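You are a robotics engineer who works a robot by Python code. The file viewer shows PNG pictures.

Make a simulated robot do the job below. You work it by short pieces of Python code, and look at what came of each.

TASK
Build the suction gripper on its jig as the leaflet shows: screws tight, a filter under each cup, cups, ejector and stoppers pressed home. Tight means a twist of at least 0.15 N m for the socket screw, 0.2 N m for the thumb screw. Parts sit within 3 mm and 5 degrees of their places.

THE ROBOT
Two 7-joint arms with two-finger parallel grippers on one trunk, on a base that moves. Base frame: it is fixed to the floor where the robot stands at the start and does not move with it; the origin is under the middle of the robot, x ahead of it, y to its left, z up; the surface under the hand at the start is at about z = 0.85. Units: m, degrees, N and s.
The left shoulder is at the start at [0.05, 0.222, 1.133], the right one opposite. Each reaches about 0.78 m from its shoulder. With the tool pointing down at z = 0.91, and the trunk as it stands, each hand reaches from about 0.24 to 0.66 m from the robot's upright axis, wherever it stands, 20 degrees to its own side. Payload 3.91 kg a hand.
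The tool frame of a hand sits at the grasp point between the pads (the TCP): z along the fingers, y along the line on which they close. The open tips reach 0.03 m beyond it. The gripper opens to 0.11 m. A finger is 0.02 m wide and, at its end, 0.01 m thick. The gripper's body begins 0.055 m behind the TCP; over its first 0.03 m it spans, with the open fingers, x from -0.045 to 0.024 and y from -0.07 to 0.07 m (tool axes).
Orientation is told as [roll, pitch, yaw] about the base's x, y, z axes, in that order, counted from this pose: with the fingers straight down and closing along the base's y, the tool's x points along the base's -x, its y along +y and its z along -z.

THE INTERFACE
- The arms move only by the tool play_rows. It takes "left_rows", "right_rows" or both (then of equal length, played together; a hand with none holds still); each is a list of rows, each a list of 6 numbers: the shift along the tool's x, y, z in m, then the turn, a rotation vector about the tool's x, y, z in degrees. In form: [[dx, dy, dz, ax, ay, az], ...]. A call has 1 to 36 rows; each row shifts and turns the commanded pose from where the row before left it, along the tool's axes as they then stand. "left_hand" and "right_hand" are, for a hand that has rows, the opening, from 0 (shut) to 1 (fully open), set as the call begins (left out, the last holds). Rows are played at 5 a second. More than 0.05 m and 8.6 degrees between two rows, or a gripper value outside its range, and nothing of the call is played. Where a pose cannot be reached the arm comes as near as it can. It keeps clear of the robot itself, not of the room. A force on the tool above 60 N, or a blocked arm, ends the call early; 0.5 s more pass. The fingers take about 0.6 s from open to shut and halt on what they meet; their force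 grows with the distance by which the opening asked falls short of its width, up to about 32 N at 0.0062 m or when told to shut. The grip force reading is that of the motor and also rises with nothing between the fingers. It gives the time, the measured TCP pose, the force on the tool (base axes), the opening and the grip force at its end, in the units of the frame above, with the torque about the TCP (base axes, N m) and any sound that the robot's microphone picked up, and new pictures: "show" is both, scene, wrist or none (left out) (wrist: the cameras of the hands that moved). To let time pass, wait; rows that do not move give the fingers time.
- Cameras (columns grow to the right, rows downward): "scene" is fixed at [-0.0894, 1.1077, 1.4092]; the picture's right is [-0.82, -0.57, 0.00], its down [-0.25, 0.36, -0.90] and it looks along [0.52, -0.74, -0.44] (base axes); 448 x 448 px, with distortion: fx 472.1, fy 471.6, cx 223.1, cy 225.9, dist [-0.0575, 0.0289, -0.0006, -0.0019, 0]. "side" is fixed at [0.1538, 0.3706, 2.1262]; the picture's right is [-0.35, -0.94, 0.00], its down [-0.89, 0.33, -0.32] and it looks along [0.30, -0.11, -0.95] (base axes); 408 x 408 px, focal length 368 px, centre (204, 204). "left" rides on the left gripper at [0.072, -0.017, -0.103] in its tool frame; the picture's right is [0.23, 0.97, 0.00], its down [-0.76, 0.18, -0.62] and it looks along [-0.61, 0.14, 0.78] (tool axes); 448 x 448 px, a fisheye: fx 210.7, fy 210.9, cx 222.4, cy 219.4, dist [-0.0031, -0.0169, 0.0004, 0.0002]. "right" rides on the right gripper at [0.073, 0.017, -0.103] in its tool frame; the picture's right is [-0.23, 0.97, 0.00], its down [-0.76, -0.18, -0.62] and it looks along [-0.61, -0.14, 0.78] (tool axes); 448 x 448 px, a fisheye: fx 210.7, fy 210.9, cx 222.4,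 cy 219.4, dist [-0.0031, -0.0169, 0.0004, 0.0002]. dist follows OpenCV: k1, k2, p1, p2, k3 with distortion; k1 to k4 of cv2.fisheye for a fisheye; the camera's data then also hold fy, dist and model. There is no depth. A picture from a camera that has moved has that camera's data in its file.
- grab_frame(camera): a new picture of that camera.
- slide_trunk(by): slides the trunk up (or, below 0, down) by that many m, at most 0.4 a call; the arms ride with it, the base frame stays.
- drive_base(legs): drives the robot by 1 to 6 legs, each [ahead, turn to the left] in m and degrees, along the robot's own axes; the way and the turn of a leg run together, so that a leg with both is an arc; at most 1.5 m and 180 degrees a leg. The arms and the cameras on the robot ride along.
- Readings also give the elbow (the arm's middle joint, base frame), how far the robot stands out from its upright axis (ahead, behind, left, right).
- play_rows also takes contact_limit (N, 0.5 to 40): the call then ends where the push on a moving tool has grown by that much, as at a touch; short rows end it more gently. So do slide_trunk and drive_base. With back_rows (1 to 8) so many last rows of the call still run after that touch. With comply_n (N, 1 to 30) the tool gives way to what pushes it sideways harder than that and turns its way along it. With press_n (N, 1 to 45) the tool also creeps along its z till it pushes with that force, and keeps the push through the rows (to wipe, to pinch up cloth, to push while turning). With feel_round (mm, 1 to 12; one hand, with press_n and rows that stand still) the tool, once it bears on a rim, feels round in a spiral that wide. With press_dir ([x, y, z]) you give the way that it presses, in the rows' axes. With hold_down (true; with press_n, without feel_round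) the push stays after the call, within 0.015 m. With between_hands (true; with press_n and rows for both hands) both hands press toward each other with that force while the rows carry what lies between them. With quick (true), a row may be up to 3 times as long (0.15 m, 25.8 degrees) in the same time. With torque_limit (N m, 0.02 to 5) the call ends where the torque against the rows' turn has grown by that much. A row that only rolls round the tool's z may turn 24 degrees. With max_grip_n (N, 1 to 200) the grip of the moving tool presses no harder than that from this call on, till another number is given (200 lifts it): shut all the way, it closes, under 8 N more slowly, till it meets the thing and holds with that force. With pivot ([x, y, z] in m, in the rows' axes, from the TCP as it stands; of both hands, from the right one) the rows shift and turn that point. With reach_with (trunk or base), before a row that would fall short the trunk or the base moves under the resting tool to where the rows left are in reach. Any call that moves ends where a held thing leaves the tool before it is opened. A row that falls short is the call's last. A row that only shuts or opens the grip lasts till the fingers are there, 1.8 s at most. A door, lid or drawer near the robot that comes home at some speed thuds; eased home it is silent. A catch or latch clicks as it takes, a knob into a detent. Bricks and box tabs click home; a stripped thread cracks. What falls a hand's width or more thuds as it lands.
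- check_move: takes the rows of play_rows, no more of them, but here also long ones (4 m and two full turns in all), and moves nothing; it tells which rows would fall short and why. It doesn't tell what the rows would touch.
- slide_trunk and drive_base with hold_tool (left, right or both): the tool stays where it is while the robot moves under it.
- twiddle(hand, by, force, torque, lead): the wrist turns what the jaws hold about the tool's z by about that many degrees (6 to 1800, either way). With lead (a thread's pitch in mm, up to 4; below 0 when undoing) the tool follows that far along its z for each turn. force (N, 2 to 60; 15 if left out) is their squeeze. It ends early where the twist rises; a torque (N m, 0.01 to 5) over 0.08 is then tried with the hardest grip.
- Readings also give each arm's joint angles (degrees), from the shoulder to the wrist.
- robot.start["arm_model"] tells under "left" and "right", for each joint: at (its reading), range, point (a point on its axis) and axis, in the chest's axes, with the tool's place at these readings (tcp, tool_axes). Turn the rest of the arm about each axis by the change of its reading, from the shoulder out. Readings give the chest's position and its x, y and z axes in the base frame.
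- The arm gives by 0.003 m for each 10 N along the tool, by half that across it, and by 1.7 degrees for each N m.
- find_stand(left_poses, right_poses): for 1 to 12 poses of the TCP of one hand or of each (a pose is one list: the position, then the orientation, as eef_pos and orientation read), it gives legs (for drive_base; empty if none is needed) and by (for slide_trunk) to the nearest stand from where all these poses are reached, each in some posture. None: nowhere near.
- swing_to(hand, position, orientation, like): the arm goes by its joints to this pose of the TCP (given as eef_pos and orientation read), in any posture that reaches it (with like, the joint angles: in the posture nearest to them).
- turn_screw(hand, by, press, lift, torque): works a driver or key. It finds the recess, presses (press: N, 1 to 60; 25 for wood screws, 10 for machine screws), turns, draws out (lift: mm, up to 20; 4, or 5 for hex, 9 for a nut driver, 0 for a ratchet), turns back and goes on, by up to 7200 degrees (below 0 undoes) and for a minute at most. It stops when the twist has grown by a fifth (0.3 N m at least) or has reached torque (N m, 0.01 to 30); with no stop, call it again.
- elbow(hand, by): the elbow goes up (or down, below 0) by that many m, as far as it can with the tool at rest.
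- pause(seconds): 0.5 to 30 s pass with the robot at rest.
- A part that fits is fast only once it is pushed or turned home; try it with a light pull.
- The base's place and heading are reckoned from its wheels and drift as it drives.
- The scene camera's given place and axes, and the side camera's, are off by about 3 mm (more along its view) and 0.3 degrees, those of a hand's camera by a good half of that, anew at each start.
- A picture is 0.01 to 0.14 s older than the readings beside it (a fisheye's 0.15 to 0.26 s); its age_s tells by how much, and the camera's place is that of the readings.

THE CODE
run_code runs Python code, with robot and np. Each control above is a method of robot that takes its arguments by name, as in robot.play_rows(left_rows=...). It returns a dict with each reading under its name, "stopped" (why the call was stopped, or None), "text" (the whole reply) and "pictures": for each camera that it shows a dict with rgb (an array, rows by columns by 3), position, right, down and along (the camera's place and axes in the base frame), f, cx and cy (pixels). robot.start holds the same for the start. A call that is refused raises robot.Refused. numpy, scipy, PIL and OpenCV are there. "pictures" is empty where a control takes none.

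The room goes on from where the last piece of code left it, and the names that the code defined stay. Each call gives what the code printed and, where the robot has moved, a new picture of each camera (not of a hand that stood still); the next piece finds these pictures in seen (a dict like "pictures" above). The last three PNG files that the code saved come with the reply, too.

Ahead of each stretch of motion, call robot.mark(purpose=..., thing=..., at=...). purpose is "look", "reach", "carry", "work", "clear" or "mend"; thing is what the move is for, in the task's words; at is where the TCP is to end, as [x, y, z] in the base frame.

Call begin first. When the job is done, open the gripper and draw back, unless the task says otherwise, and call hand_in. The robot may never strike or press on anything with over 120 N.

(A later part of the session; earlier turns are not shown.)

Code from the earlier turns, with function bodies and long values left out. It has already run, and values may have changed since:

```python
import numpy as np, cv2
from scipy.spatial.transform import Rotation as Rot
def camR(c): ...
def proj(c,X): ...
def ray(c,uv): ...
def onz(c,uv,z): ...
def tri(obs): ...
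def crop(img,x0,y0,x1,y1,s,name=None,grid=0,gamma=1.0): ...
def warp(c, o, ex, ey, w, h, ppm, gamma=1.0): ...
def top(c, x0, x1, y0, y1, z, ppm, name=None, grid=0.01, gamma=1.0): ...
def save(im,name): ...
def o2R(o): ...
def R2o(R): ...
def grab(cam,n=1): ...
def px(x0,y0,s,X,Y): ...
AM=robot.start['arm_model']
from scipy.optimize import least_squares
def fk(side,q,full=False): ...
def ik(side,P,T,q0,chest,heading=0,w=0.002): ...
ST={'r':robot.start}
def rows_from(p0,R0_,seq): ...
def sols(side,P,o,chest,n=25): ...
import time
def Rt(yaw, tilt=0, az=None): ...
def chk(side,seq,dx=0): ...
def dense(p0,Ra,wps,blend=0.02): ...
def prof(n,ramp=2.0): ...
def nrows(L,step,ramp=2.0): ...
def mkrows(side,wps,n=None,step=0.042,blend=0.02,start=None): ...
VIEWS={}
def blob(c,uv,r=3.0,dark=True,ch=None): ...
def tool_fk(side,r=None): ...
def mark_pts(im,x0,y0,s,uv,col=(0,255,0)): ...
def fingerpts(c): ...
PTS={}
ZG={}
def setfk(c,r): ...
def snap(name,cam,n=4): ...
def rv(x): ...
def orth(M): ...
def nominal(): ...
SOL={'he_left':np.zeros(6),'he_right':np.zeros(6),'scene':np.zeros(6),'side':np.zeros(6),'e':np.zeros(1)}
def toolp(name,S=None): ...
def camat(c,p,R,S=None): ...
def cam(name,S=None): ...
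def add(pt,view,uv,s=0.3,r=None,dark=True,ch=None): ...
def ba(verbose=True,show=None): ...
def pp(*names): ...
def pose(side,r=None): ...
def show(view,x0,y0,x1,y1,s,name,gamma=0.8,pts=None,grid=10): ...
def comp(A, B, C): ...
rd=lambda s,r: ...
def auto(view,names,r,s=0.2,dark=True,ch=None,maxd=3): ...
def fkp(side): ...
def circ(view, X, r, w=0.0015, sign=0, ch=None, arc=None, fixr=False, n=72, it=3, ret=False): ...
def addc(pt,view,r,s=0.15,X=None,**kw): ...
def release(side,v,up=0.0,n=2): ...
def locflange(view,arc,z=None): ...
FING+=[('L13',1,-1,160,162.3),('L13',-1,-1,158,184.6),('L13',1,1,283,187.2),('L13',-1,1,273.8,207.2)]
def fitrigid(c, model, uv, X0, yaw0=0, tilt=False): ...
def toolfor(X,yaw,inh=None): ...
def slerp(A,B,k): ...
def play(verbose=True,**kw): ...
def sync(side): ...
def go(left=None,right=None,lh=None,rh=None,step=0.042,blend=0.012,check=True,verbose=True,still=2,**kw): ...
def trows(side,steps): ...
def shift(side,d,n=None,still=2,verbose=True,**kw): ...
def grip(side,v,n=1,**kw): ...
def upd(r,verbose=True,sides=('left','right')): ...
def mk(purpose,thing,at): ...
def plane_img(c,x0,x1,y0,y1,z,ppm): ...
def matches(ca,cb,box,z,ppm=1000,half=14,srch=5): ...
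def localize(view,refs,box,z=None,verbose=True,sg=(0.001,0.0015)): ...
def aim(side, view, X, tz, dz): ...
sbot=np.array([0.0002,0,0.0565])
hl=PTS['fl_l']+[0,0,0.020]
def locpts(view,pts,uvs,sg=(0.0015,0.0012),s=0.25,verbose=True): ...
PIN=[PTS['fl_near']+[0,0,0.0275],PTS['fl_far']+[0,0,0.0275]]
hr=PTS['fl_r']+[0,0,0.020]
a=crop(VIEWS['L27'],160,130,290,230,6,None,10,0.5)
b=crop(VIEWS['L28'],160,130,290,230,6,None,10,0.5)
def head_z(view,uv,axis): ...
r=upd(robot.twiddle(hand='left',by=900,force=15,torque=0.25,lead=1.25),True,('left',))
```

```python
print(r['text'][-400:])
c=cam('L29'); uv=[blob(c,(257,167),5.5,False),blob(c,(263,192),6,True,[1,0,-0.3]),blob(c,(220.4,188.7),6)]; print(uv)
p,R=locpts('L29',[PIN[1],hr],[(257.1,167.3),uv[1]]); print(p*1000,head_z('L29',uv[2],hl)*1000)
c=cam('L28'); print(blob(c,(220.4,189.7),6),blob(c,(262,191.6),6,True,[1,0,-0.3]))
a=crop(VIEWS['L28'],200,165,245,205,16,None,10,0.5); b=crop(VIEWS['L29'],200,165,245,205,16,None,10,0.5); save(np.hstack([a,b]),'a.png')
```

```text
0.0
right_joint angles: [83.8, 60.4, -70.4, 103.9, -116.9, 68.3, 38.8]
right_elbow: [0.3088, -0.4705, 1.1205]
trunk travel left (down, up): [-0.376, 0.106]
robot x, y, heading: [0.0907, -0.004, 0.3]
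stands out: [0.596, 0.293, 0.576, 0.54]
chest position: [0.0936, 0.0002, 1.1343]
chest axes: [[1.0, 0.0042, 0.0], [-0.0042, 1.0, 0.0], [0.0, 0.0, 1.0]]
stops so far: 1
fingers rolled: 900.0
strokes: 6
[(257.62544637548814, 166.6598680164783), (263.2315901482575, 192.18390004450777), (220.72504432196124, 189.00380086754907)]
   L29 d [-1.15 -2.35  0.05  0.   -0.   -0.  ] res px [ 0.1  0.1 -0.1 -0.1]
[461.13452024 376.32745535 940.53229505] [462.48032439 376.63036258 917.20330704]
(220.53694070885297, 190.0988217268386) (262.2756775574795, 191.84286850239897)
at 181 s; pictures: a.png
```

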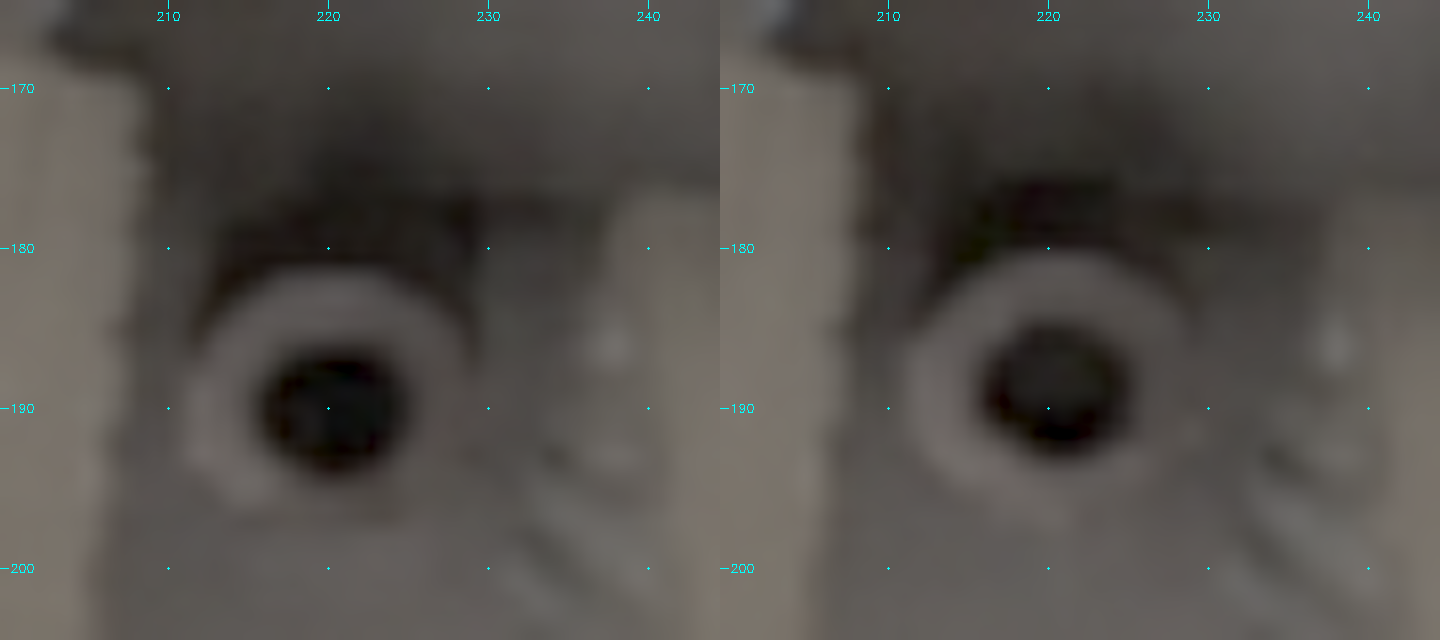

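```python
def spin(deg,per,dz=0.0):
    n=int(np.ceil(abs(deg)/per)); return [[0.,0.,dz/n,0.,0.,deg/n]]*n
r=play(left_rows=spin(-180,23,-0.0008))
r=grip('left',0.0,3,max_grip_n=200)
r=play(left_rows=spin(180,10),torque_limit=0.25)
print(r['text'][-300:])
```

```text
t 182.8 stopped: None chest z 1.1343
  left [0.4636, 0.3794, 0.9421] F [0.7, -0.8, -0.2] T [0.0, 0.02, -0.02] gap 0.0197 0.1 q [33, 72, -25, 114, 79, -104, 35]
  fk-cmd [ 0.1  0.9 -0.9] [0.13 0.03 0.48]
  fk [462.3 379.6 940.4] [ 0.53 -0.66  4.07] tip [462.7 379.9 910.4]
t 183.7 stopped: None chest z 1.1343
  left [0.4622, 0.3781, 0.9409] F [-0.3, -2.6, 0.4] T [-0.07, 0.04, 0.01] gap 0.0114 32.1 q [33, 72, -25, 114, 79, -104, 35]
  fk-cmd [ 0.4 -0.8  0.1] [-0.06 -0.03  0.26]
  fk [462.7 378.4 940.8] [ 0.37 -0.71  3.99] tip [463.  378.7 910.8]
t 189.3 stopped: None chest z 1.1343
  left [0.4618, 0.3781, 0.941] F [0.0, 0.7, 0.4] T [0.02, 0.0, 0.11] gap 0.0115 32.1 q [38, 75, -31, 114, 82, -101, -145]
  fk-cmd [-0.5 -0.2 -0.1] [-0.22  0.15 -0.04]
  fk [462.  378.6 940.7] [  -0.21    0.53 -176.23] tip [462.3 378.7 910.7]
out the tool's z of: [20.0, -320.0]
trunk travel left (down, up): [-0.376, 0.106]
robot x, y, heading: [0.0907, -0.0039, 0.3]
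stands out: [0.596, 0.293, 0.575, 0.54]
chest position: [0.0936, 0.0003, 1.1343]
chest axes: [[1.0, 0.0043, 0.0], [-0.0043, 1.0, -0.0001], [0.0, 0.0001, 1.0]]
stops so far: 1
at 189 s; pictures: scene, left, side
```

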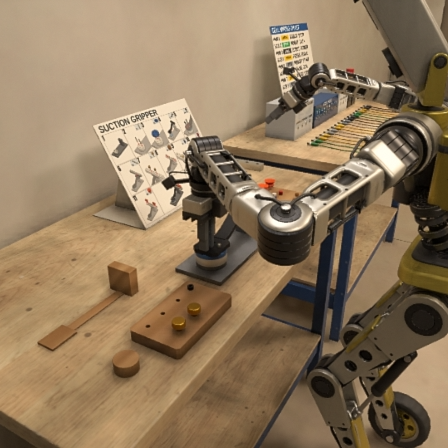

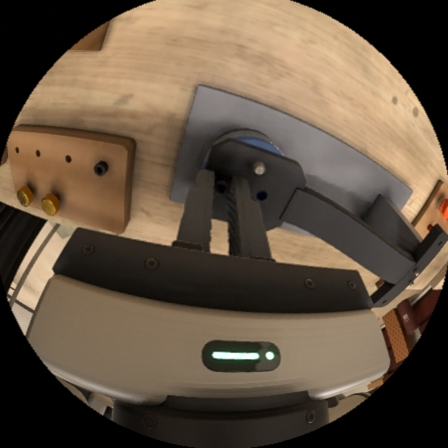

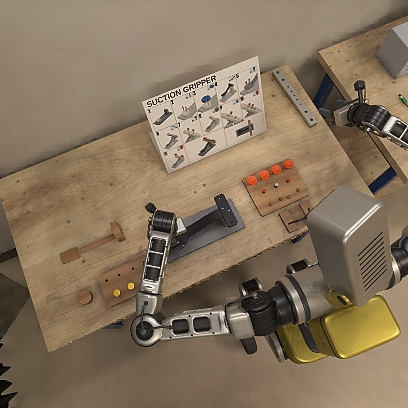

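```python
def tq(side='left',s=0.5):
    r=upd(robot.pause(seconds=s),False); return r
snap('L30','left',8)
for i in range(3):
    r=play(False,left_rows=spin(6,3),torque_limit=0.25); print(r['stopped'],r['left_ft_torque'],r['left_wrist_force'],r['left_joint angles'][6],r['left_finger_gap'],r['left_grasp_force'])
    if r['stopped']: break
r=tq(); print(r['left_ft_torque'],r['text'][:330])
snap('L31','left',8)
a=crop(VIEWS['L30'],200,165,245,205,16,None,10,0.4); b=crop(VIEWS['L31'],200,165,245,205,16,None,10,0.4); save(np.hstack([a,b]),'a.png')
```

```text
None [-0.02, 0.0, 0.07] [-0.4, 1.5, -0.2] -150.9 0.0114 31.9
None [0.0, -0.01, 0.12] [0.6, -0.5, -0.8] -156.8 0.0115 32.2
None [0.02, -0.02, 0.08] [-0.2, -0.6, -0.3] -163.0 0.0117 32.0
[0.04, -0.01, 0.02] time_s: 192.1
left_eef_pos: [0.4612, 0.3791, 0.9422]
left_orientation: [-0.2, 0.3, 165.9]
left_wrist_force: [-0.4, 0.3, -0.9]
left_mean force: [-0.21, 0.1, -0.06]
left_ft_torque: [0.04, -0.01, 0.02]
left_finger_gap: 0.0117
left_grasp_force: 31.8
left_joint angles: [38.0, 75.2, -31.4, 113.7, 81.9, -101.0, -163.0]
left_elbow: [0.2
at 192 s; pictures: scene, left, side, a.png
```

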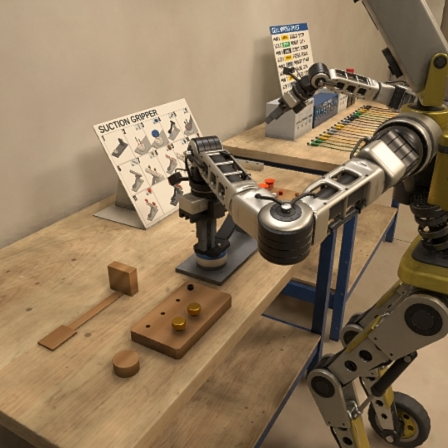

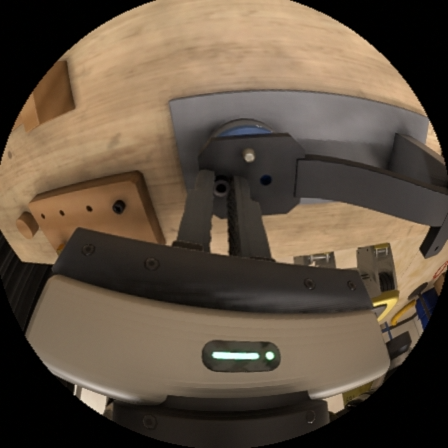

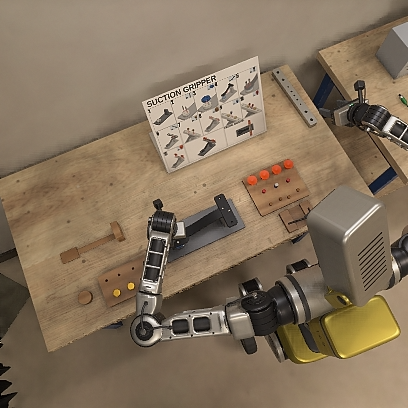

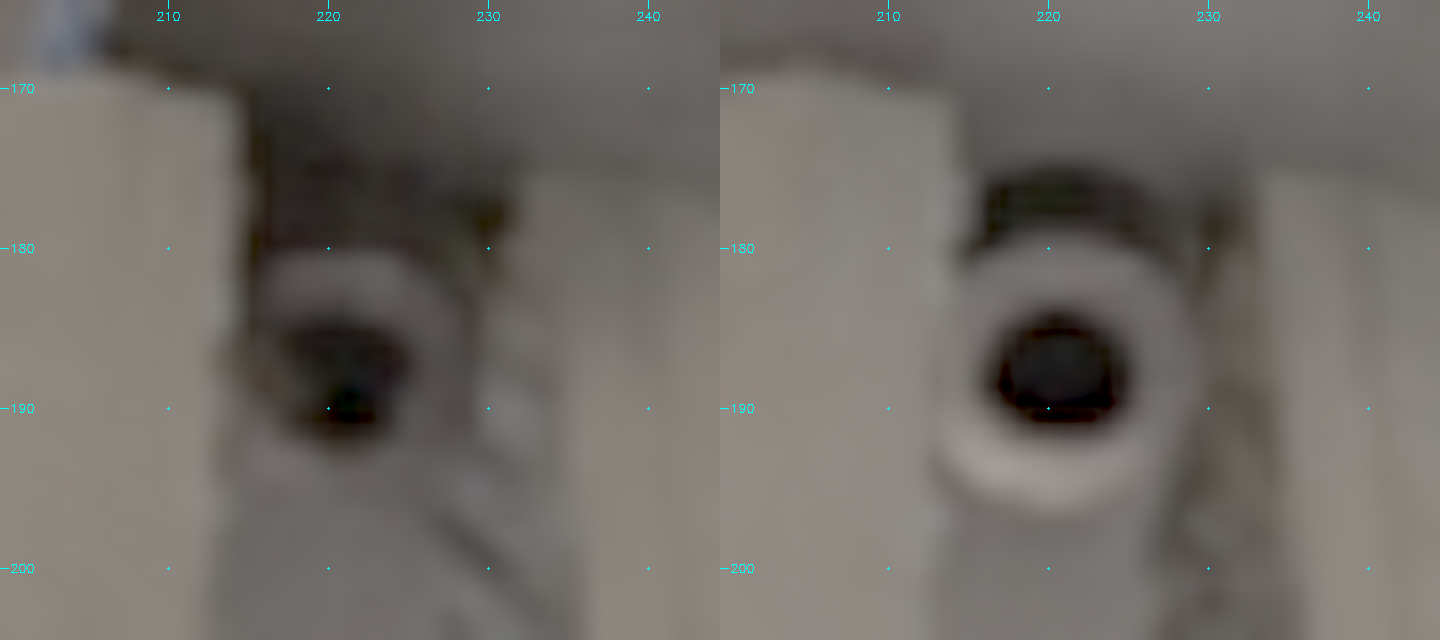

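```python
c=cam('L31'); uv=[blob(c,(249,156),5.5,False),blob(c,(266,180),6,True,[1,0,-0.3]),blob(c,(220.8,187.5),6)]; print(uv)
p,R=locpts('L31',[PIN[1],hr],[(uv[0][0]-0.4,uv[0][1]+0.6),uv[1]]); print(p*1000,head_z('L31',uv[2],hl)*1000)
r=grip('left',0.18,1)
r=play(False,left_rows=spin(-110,23))
r=grip('left',0.0,3)
for lim in (0.15,0.18,0.21):
    q0=ST['r']['left_joint angles'][6]
    r=play(False,left_rows=spin(36,6),torque_limit=lim); print(lim,r['stopped'],r['left_ft_torque'],r['left_wrist_force'],r['left_joint angles'][6]-q0,r['left_finger_gap'],r['left_grasp_force'])
    if not r['stopped']: break
```

```text
[(249.2162638900535, 156.44789796561034), (265.45878534869746, 179.671221855438), (220.82500244384727, 187.76041539080427)]
   L31 d [-1.32 -1.97 -0.25  0.   -0.    0.  ] res px [ 0.   0.2 -0.  -0.2]
[460.86881632 377.0808189  941.1019146 ] [462.13493323 376.82318061 916.00577037]
t 193.3 stopped: None chest z 1.1343
  left [0.4613, 0.3789, 0.9426] F [-0.3, 0.1, -0.3] T [-0.01, -0.02, 0.04] gap 0.0199 0.2 q [38, 75, -31, 114, 82, -101, -163]
  fk-cmd [0.2 0.7 0.7] [ 0.27 -0.35  0.1 ]
  fk [462.2 379.7 941.6] [ -0.66   0.75 166.01] tip [462.6 379.9 911.6]
t 195.7 stopped: None chest z 1.1343
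  left [0.4644, 0.3792, 0.9409] F [-0.4, 1.2, 0.3] T [0.03, -0.03, 0.02] gap 0.0119 31.5 q [35, 73, -28, 114, 80, -103, -53]
  fk-cmd [ 0.7  0.4 -0.1] [ 0.17 -0.03 -0.31]
  fk [463.2 379.  941.2] [  0.76   0.44 -84.33] tip [463.6 379.3 911.2]
0.15 None [-0.05, -0.05, 0.06] [1.8, -0.1, 0.1] -35.800000000000004 0.0115 31.5
at 198 s; pictures: scene, left, side
```

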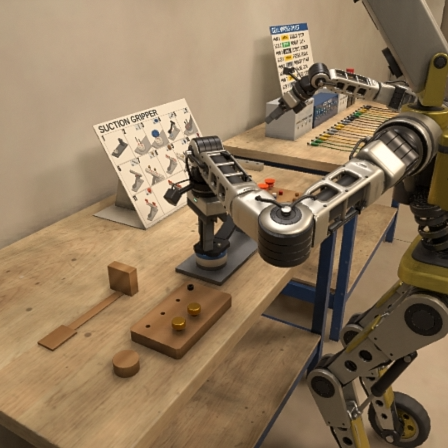

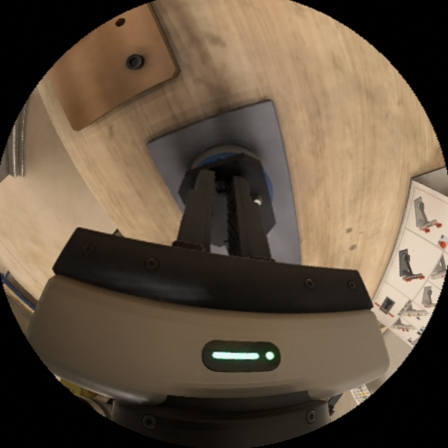

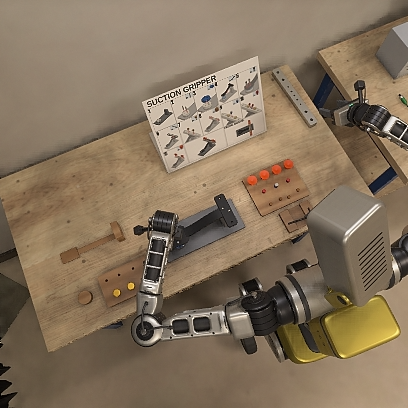

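```python
a=show('s_right',160,115,230,170,14,None,0.7,pts=[]); save(a,'a.png')
a=show('d_right',145,72,220,135,13,None,0.7,pts=[]); save(a,'b.png')
a=show('scene1',295,190,345,222,14,None,0.7,pts=[]); b=show('side3',272,195,322,235,14,None,0.7,pts=[]); save(np.vstack([a,b]),'c.png')
```

```text
at 198 s; pictures: a.png, b.png, c.png
```

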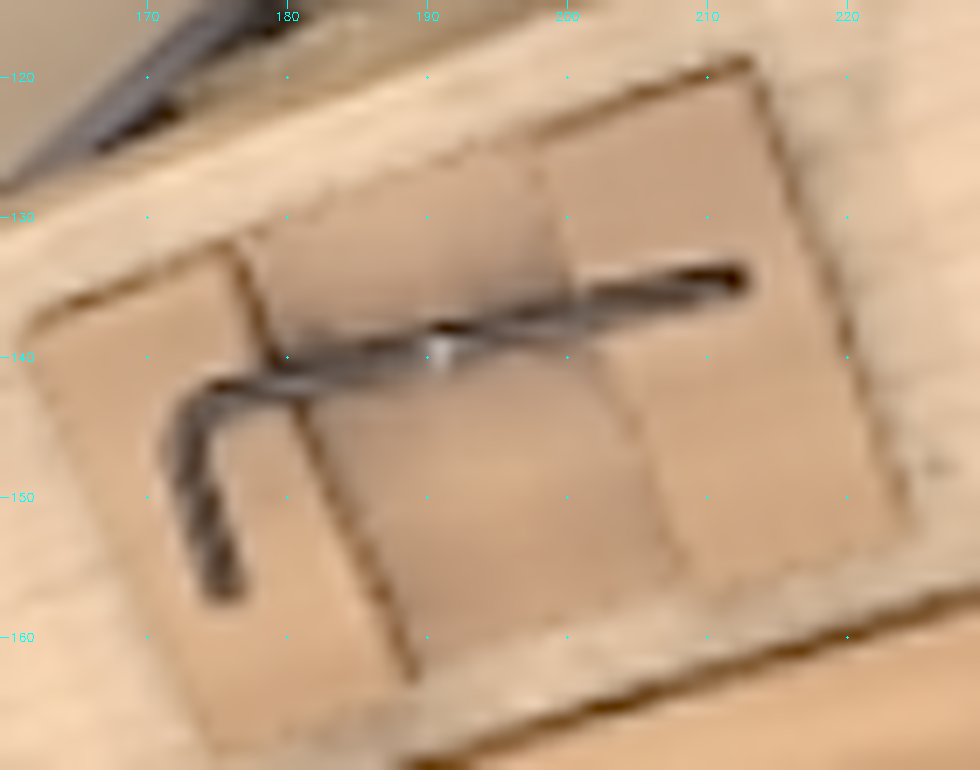

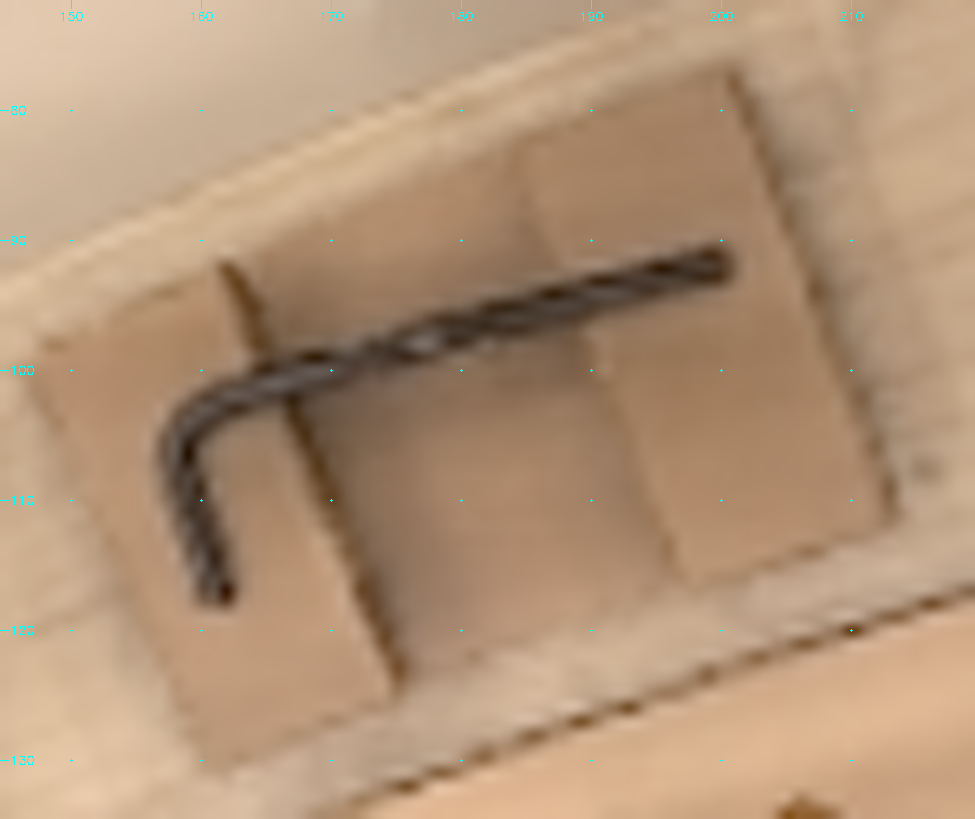

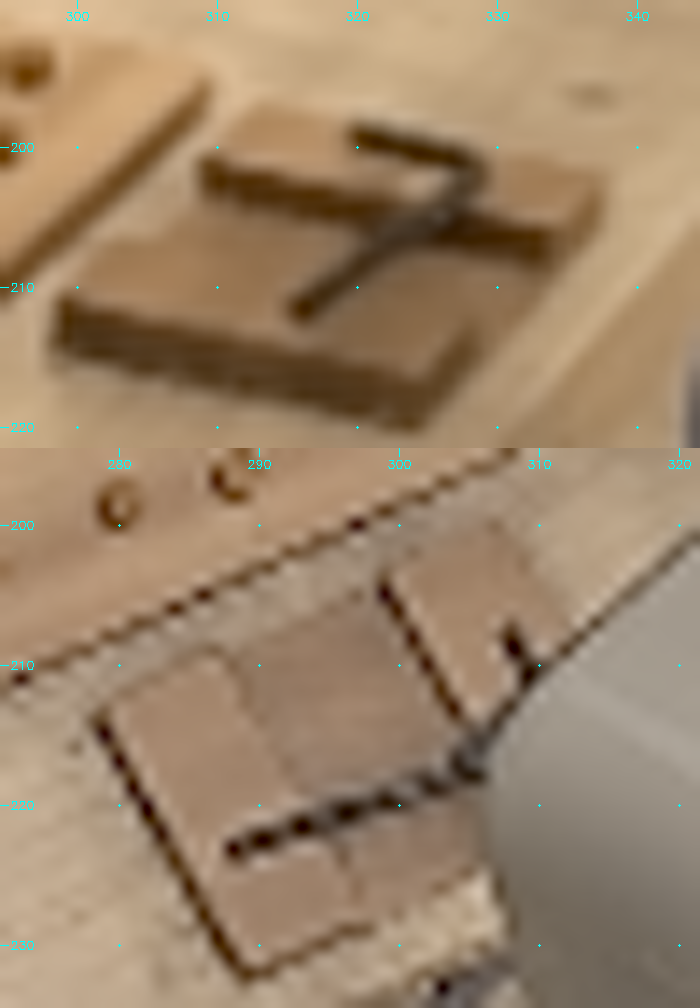

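```python
show('d_right',160,115,275,205,10,'a.png',0.8,pts=[])
a=show('side3',235,150,315,222,9,None,0.8,pts=[]); b=show('side3',262,60,325,132,9,None,0.8,pts=[]); save(np.hstack([a,b]),'b.png')
show('R1',190,55,290,200,7,'c.png',0.9,pts=[])
```

```text
at 198 s; pictures: a.png, b.png, c.png
```

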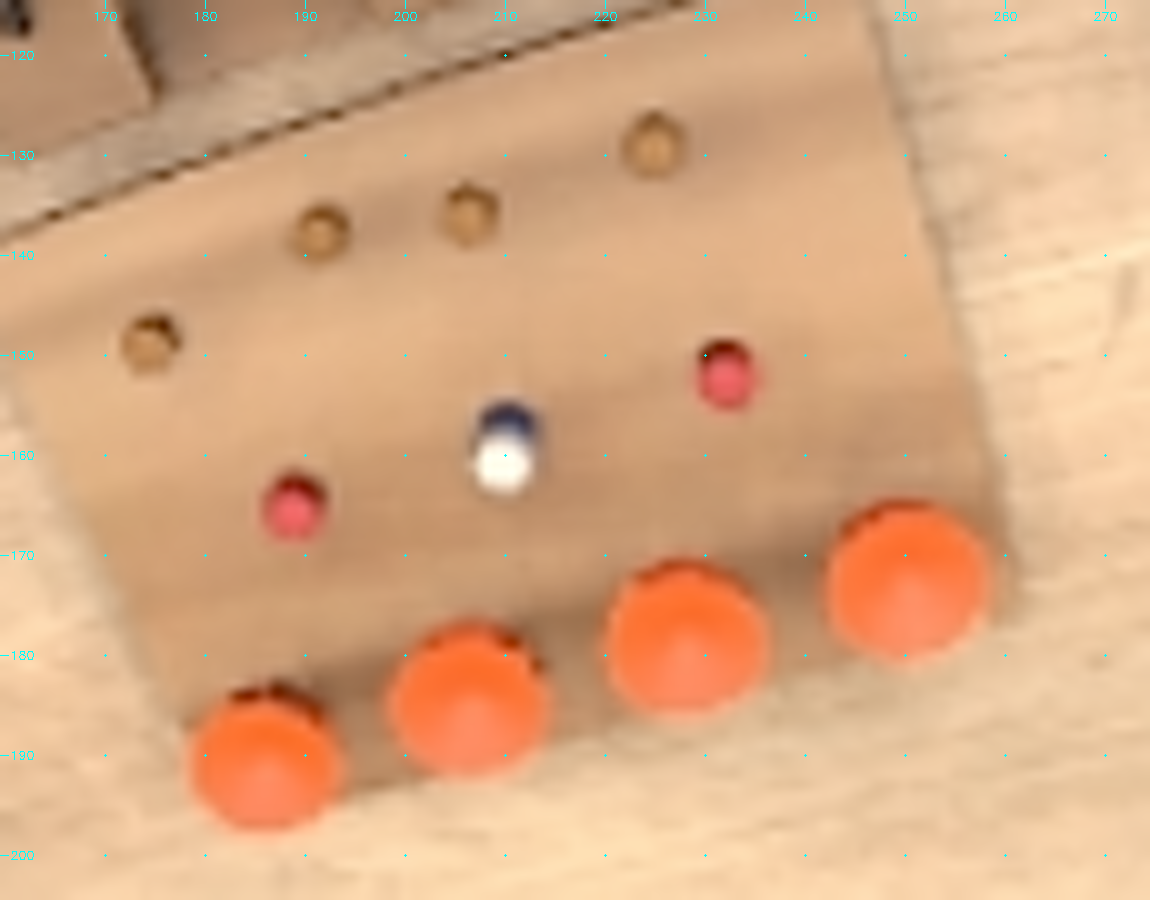

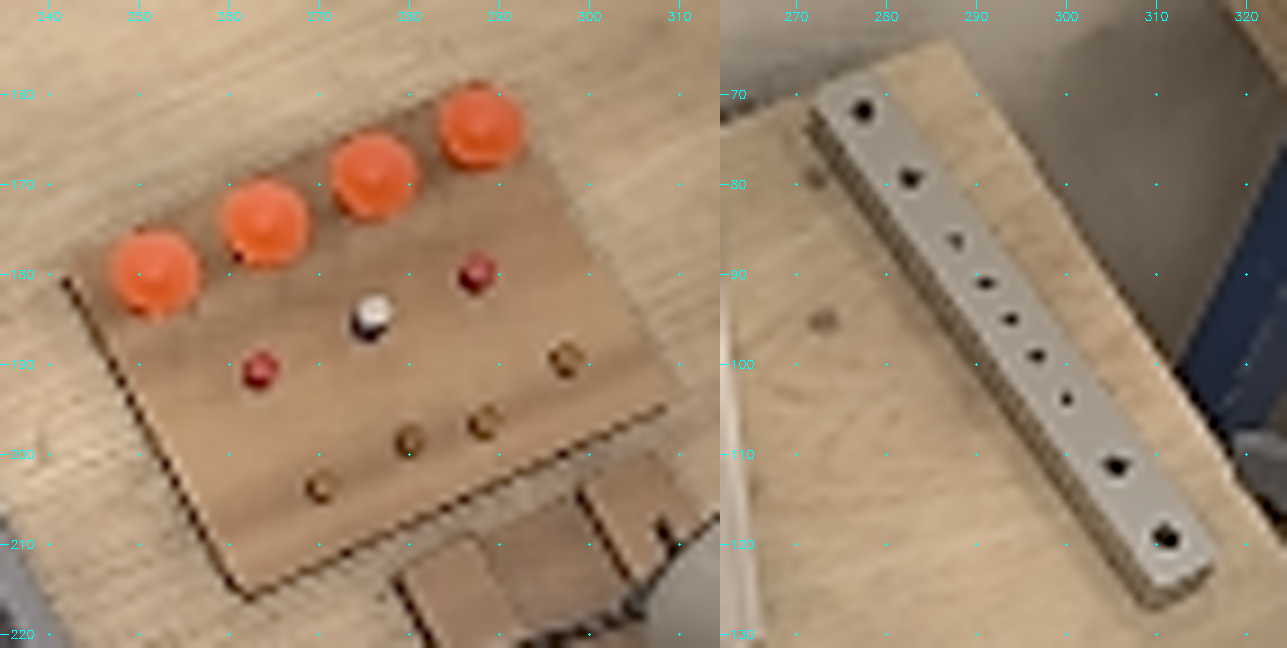

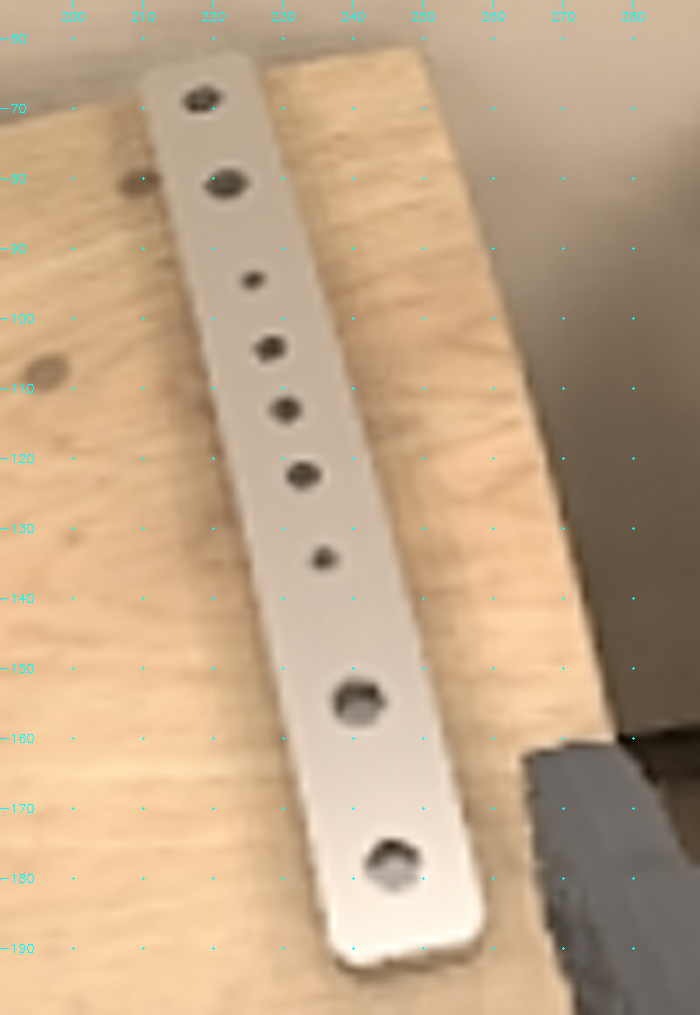

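```python
def addmany(view,D,s):
    for k,uv in D.items(): add(k,view,uv,s)
addmany('d_right',dict(f1=(225,129.4),f2=(206.4,136.3),f3=(191.6,138.2),f4=(174.5,149.3),st1=(232.2,152.7),st2=(189,165.9),ej=(209.9,161.2),c1=(250.3,172.9),c2=(228.3,178.7),c3=(206.4,185.1),c4=(186.1,191),ktip=(200.8,91.7),kend=(161.5,118.2)),0.3)
addmany('s_right',dict(f1=(234.8,168.8),f2=(218,174.5),f3=(204.2,176.1),f4=(188.4,185.3),st1=(241.2,189.5),st2=(201.5,200.3),ej=(220.6,197.3),c1=(256.9,207.3),c2=(237,212.5),c3=(217.4,217.4),c4=(199.1,222.4),ktip=(213,134.4),kend=(175.7,157.7)),0.35)
addmany('side3',dict(f1=(270.3,203.5),f2=(280.2,198.4),f3=(288.6,196.3),f4=(297.6,189.3),st1=(263.7,190.3),st2=(287.8,179.5),ej=(276,184.3),c1=(251.8,179.9),c2=(264,174.3),c3=(276.2,169),c4=(288,163.5),ktip=(287.5,223.3),kend=(307.7,207.3)),0.35)
addmany('scene1',dict(f1=(283.1,207),f2=(288,202),f3=(294,199),f4=(296.4,193.6),st1=(266.3,201.7),st2=(280.2,190.6),ej=(273.7,193.1),c2=(255,190.2),c3=(262.3,185),c4=(269.3,180),ktip=(315.5,211.9),kend=(319.3,198.7)),0.4)
bs=[(277.3,71.8),(282.6,79.4),(287.8,86.2),(291,90.9),(293.8,95),(296.6,99),(300,103.9),(305.6,111.3),(311.2,119.3)]
br=[(218.3,68.7),(221.9,80.8),(225.6,94.4),(228.2,104.2),(230.3,113),(232.8,122.2),(235.7,134.3),(240.8,154.9),(245.8,178.1)]
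for i in range(9):
    add('bar%d'%i,'side3',bs[i],0.25); add('bar%d'%i,'R1',br[i],0.25); ZG['bar%d'%i]='bar'
add('bar8','scene1',(256.8,163),0.4); add('bar7','scene1',(246.6,161.6),0.4)
for g,ks in dict(f=('f1','f2','f3','f4'),st=('st1','st2'),c=('c1','c2','c3','c4'),k=('ktip','kend')).items():
    for k in ks: ZG[k]=g
c=cam('R1'); im=crop(c,150,150,310,230,8,None,10,0.7)
g=c['gap']/2+SOL['e'][0]; mark_pts(im,150,150,8,proj(c,[c['p']+c['R']@np.array([x,y,0.03]) for x in (0.01,-0.01) for y in (g,-g)])); save(im,'a.png')
t=time.time(); ba(show=['R1','d_right','s_right','side3','scene1']); print(time.time()-t); pp('f1','f2','f3','f4','st','ej','c','k','bar','fl_c')
```

```text
R1 rms 0.05 d [-0.52 -0.27 -0.22 -0.01  0.02 -0.02] []
  d_right rms 0.08 d [ 0.05  0.02 -0.05 -0.   -0.01  0.01] []
  s_right rms 0.11 d [-0.21 -0.25 -0.13 -0.04  0.01  0.01] []
  scene1 rms 0.13 d [0. 0. 0. 0. 0. 0.] []
  side3 rms 0.13 d [0. 0. 0. 0. 0. 0.] []
he_left [-0.93  0.92  1.73 -1.83 -2.48  3.46]
he_right [-3.12 -0.25 -0.47  3.51 -3.83 -1.29]
scene [-7.77  2.7   2.4   1.11 -2.25 -1.97]
side [ 0.92 -1.07 -0.12 -0.22  2.11 -0.09]
e [0.94]
b_0 [-1.86  0.14  0.85]
14.47867488861084
fl_c [464.5 356.9 889.5]
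f1 [472.3  -3.8 867.8]
f2 [478.1 -44.6 867.8]
f3 [474.5 -76.1 867.8]
f4 [ 488.8 -119.4  867.8]
st1 [5.254e+02 3.000e-01 8.733e+02]
st2 [533.8 -99.1 873.3]
ej [530.  -49.7 882.6]
c1 [572.4  29.7 890.6]
c2 [576.8 -19.9 890.6]
c3 [581.2 -70.4 890.6]
c4 [ 585.6 -119.8  890.6]
ktip [383.3 -32.  865.6]
kend [ 414.1 -125.4  865.6]
bar0 [ 982.9 -255.7  872.5]
bar1 [ 942.9 -261.5  872.5]
bar2 [ 904.6 -267.   872.5]
bar3 [ 879.7 -270.3  872.5]
bar4 [ 858.8 -272.9  872.5]
bar5 [ 838.3 -276.   872.5]
bar6 [ 813.3 -279.3  872.5]
bar7 [ 774.4 -285.1  872.5]
bar8 [ 734.7 -290.3  872.5]
at 198 s; pictures: a.png
```

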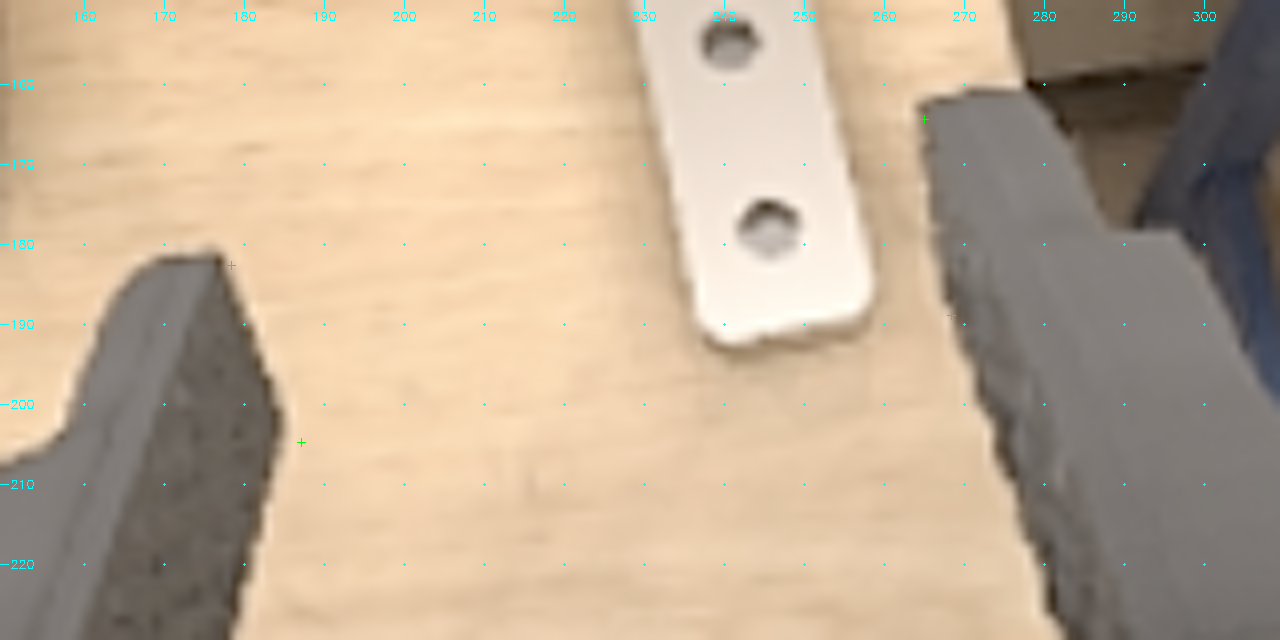

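```python
FING+=[('R1',1,-1,177.3,181.4),('R1',-1,-1,184.8,202),('R1',1,1,264.1,162.3)]
ba(show=['R1'])
c=cam('d_right'); kz=PTS['ktip'][2]
A=onz(c,[(200.8,91.7),(185,95.9),(165,101.2),(161.5,118.2),(158.2,106.5),(167,102),(189.5,97),(163.5,92),(175.5,124),(184,82.5),(197,116)],kz); print((A*1000).round(1))
ku=(A[0]-A[2]); ku/=np.linalg.norm(ku); kn=np.array([ku[1],-ku[0],0]); kcorner=A[0]+ku*((A[3]-A[0])@ku); print('dir',np.degrees(np.arctan2(ku[1],ku[0])),'corner',kcorner*1000,'long',np.linalg.norm(A[0]-kcorner),'short',(A[3]-kcorner)@kn, 'gap',(A[5]-kcorner)@ku,(A[6]-kcorner)@ku)
top(c,0.35,0.44,-0.16,-0.01,kz,8000,'a.png',0.01,0.7)
```

```text
R1 rms 0.05 d [-0.56 -0.24 -0.22 -0.01  0.02 -0.02] []
  fing R1 1 -1 [-0.44 -1.12]
  fing R1 -1 -1 [0.74 0.56]
  fing R1 1 1 [-0.24 -0.07]
he_left [-0.89  0.88  1.65 -1.95 -2.46  3.34]
he_right [-3.06 -0.39  0.03  2.99 -4.23 -1.63]
scene [-7.85  2.31  2.74  1.51 -2.08 -1.7 ]
side [ 0.71 -1.27 -0.43 -0.06  1.9   0.08]
e [1.]
b_0 [-1.83  0.12  0.82]
[[ 383.2  -31.9  865.5]
 [ 383.   -64.3  865.5]
 [ 381.2 -106.7  865.5]
 [ 414.1 -125.1  865.5]
 [ 387.4 -123.8  865.5]
 [ 384.2 -103.2  865.5]
 [ 387.9  -56.3  865.5]
 [ 361.2 -103.9  865.5]
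 [ 435.5 -100.3  865.5]
 [ 355.   -58.8  865.5]
 [ 431.1  -52.3  865.5]]
dir 88.46711259395546 corner [ 380.70696825 -124.19636176  865.49589154] long 0.09234447062747964 short 0.033415255852037494 gap 0.02110040756986696 0.06807841095042616
at 198 s; pictures: a.png
```

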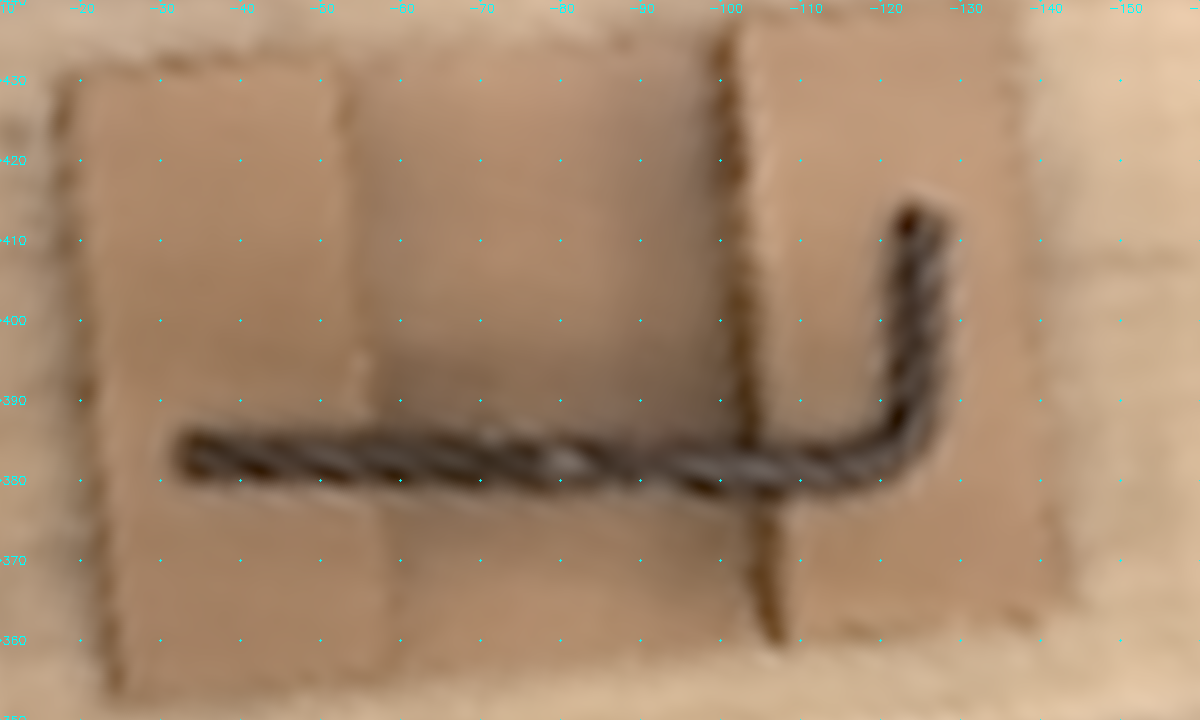

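```python
AG=0.052; ZG_R=0.0225; ZC_L=0.007   # right grips 52 mm from the corner; key 22.5 mm beyond its TCP; corner 7 mm beyond the left TCP
def keyframe(az,dip):
    a=np.array([np.cos(np.radians(az))*np.cos(np.radians(dip)),np.sin(np.radians(az))*np.cos(np.radians(dip)),-np.sin(np.radians(dip))])
    s=np.array([np.sin(np.radians(az)),-np.cos(np.radians(az)),0]); return a,s,np.cross(s,a)
def hands(C,az,dip):
    a,s,n=keyframe(az,dip); RR=np.stack([a,np.cross(-n,a),-n],1); RL=np.stack([-s,n,a],1)
    return (C+a*AG+n*ZG_R,RR),(C-a*ZC_L,RL)
kaz=np.degrees(np.arctan2(ku[1],ku[0])); (PK,RK),_=hands(kcorner,kaz,0); print(PK,R2o(RK))
def follow(side,q,seq,chest,n=6):
    p,R=fk(side,q); p=p+chest; out=[]; rg=np.array(AM[side]['range']); mid=rg.mean(1); half=(rg[:,1]-rg[:,0])/2; worst=0
    for P,T in seq:
        for k in range(1,n+1):
            Pk=p+(np.asarray(P)-p)*k/n-chest; Tk=slerp(R,T,k/n); q0=q.copy()
            def f(x):
                a,b=fk(side,x); return np.r_[(a-Pk)*1000,np.degrees(Rot.from_matrix(b@Tk.T).as_rotvec())*3,(x-q0)*0.01,((x-mid)/half)**5*0.5]
            s=least_squares(f,np.clip(q0,rg[:,0]+.01,rg[:,1]-.01),bounds=(rg[:,0],rg[:,1]),max_nfev=15); q=s.x; worst=max(worst,np.linalg.norm(s.fun[:6]))
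        p,R=np.asarray(P),T; out.append(q.round(0))
    return out,worst,fk(side,q,True)[2][3]+chest
chest=np.array(ST['r']['chest position'])
qR=np.array(ST['r']['right_joint angles']); oR,w,e=follow('right',qR,[(PK+[0,0,0.08],RK),(PK,RK),(PK+[0.02,0.02,0.1],RK)],chest); print(oR,w)
qL=np.array([33,72,-25,114,79,-104,35.])
C=np.array([0.46,0.12,1.08])
for az,dip in [(225,45),(240,45),(210,60),(225,70),(-45,45),(-60,45),(-45,25),(-75,45)]:
    (pR,RR),(pL,RL)=hands(C,az,dip); sgn=1 if az>0 else -1
    (pM,RM),_=hands(C,(kaz+az)/2,dip/2)
    o1,w1,e1=follow('right',oR[-1].copy(),[((pR+PK+[0,0,0.1])/2,RM),(pR,RR)],chest,4)
    o2,w2,e2=follow('left',qL.copy(),[(pL,RL)],chest,8)
    print(az,dip,'R',o1[-1],round(w1,1),e1.round(2),'| L',o2[-1],round(w2,1),e2.round(2),'Lrot %.0f'%np.degrees(Rot.from_matrix(RL@Rt(5).T).magnitude()),R2o(RL).round(0))
```

```text
[ 0.38209801 -0.07221497  0.88799589] [  0.           0.         -91.53288741]
[array([ 96.,  31., -90., 130., -84.,  89.,  10.]), array([  92.,   30., -104.,  129.,  -97.,   79.,   12.]), array([106.,  27., -96., 124., -77.,  83.,   7.])] 0.0009171894289829558
225 45 R [ 119.   15.  -98.  130. -116.   60.  -96.] 0.0 [ 0.4  -0.28  1.27] | L [ 126.   41. -124.   96.  161.  -83.  172.] 0.0 [0.34 0.4  1.26] Lrot 134 [ 45.   0. 135.]
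240 45 R [ 113.   24.  -98.  128. -110.   49. -121.] 0.0 [ 0.4  -0.32  1.24] | L [ 134.   45. -134.  103.  164.  -71.  172.] 20.8 [0.31 0.42 1.28] Lrot 148 [ 45.   0. 150.]
210 60 R [ 130.   -3. -109.  132. -134.   71.  -54.] 0.0 [ 0.37 -0.19  1.32] | L [ 125.   36. -116.   96.  147.  -89.  170.] 0.0 [0.35 0.38 1.27] Lrot 117 [ 30.   0. 120.]
225 70 R [ 109.   13. -110.  137. -164.   70.  -72.] 2.3 [ 0.43 -0.27  1.22] | L [ 148.   28. -141.  104.  158.  -71.  172.] 0.0 [0.3  0.35 1.35] Lrot 131 [ 20.   0. 135.]
-45 45 R [ 108.    9. -106.   72.  -24.   76.   95.] 0.0 [ 0.43 -0.25  1.22] | L [ 70.  59. -44. 141.  80. -78. -57.] 0.0 [0.3  0.47 1.09] Lrot 143 [  45.    0. -135.]
-60 45 R [ 113.   17. -110.   87.  -23.   58.  107.] 0.0 [ 0.41 -0.29  1.24] | L [ 59.  57. -33. 135.  90. -79. -79.] 0.0 [0.3  0.46 1.06] Lrot 157 [  45.    0. -150.]
-45 25 R [ 118.    4. -109.   73.  -34.   77.  104.] 0.0 [ 0.41 -0.22  1.27] | L [ 28.  27.  -1. 144.  65. -93. -82.] 30.5 [0.29 0.36 0.91] Lrot 146 [  65.    0. -135.]
-75 45 R [ 121.   21. -117.  101.  -23.   40.  120.] 0.0 [ 0.39 -0.31  1.27] | L [ 57.  53. -30. 128. 100. -82. -98.] 0.0 [0.31 0.46 1.05] Lrot 171 [  45.    0. -165.]
at 198 s; pictures: none, as the robot has not moved
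```

```python
p0,Rn=pose('left'); mk('clear','first socket screw',p0+[0,0,0.04]); grip('left',0.2)
t=PTS['scr1']; mk('reach','second socket screw',[t[0],t[1],0.905])
r=go(left=[(p0+[0,0,0.04],Rt(-110)),([t[0],t[1],0.965],Rt(0)),([t[0],t[1],0.922],Rt(5))],step=0.044)
c=snap('L32','left',6); show('L32',150,140,300,230,8,'a.png',0.7)
show('L32',40,150,140,250,9,'b.png',0.5,pts=[])
```

```text
t 198.2 stopped: None chest z 1.1343
  left [0.4615, 0.3785, 0.9402] F [-0.3, -0.1, 0.1] T [-0.02, -0.03, 0.02] gap 0.0224 0.0 q [36, 74, -29, 114, 81, -102, -89]
  fk-cmd [-0.8 -0.7 -0.2] [ 0.19  0.15 -0.15]
  fk [462.  378.2 940.9] [   0.26    0.75 -120.29] tip [462.3 378.4 910.9]
t 202.5 stopped: None chest z 1.136
  left [0.4252, 0.4828, 0.9212] F [-0.3, 0.8, 0.0] T [0.0, 0.04, 0.04] gap 0.0224 0.0 q [27, 97, -37, 106, 94, -79, 16]
  fk-cmd [ 1.1 -2.2 -0.4] [-0.18  0.02  0.22]
  fk [424.9 481.8 921.6] [-0.18  0.03  5.22] tip [424.9 481.7 891.6]
at 203 s; pictures: scene, left, side, a.png, b.png
```

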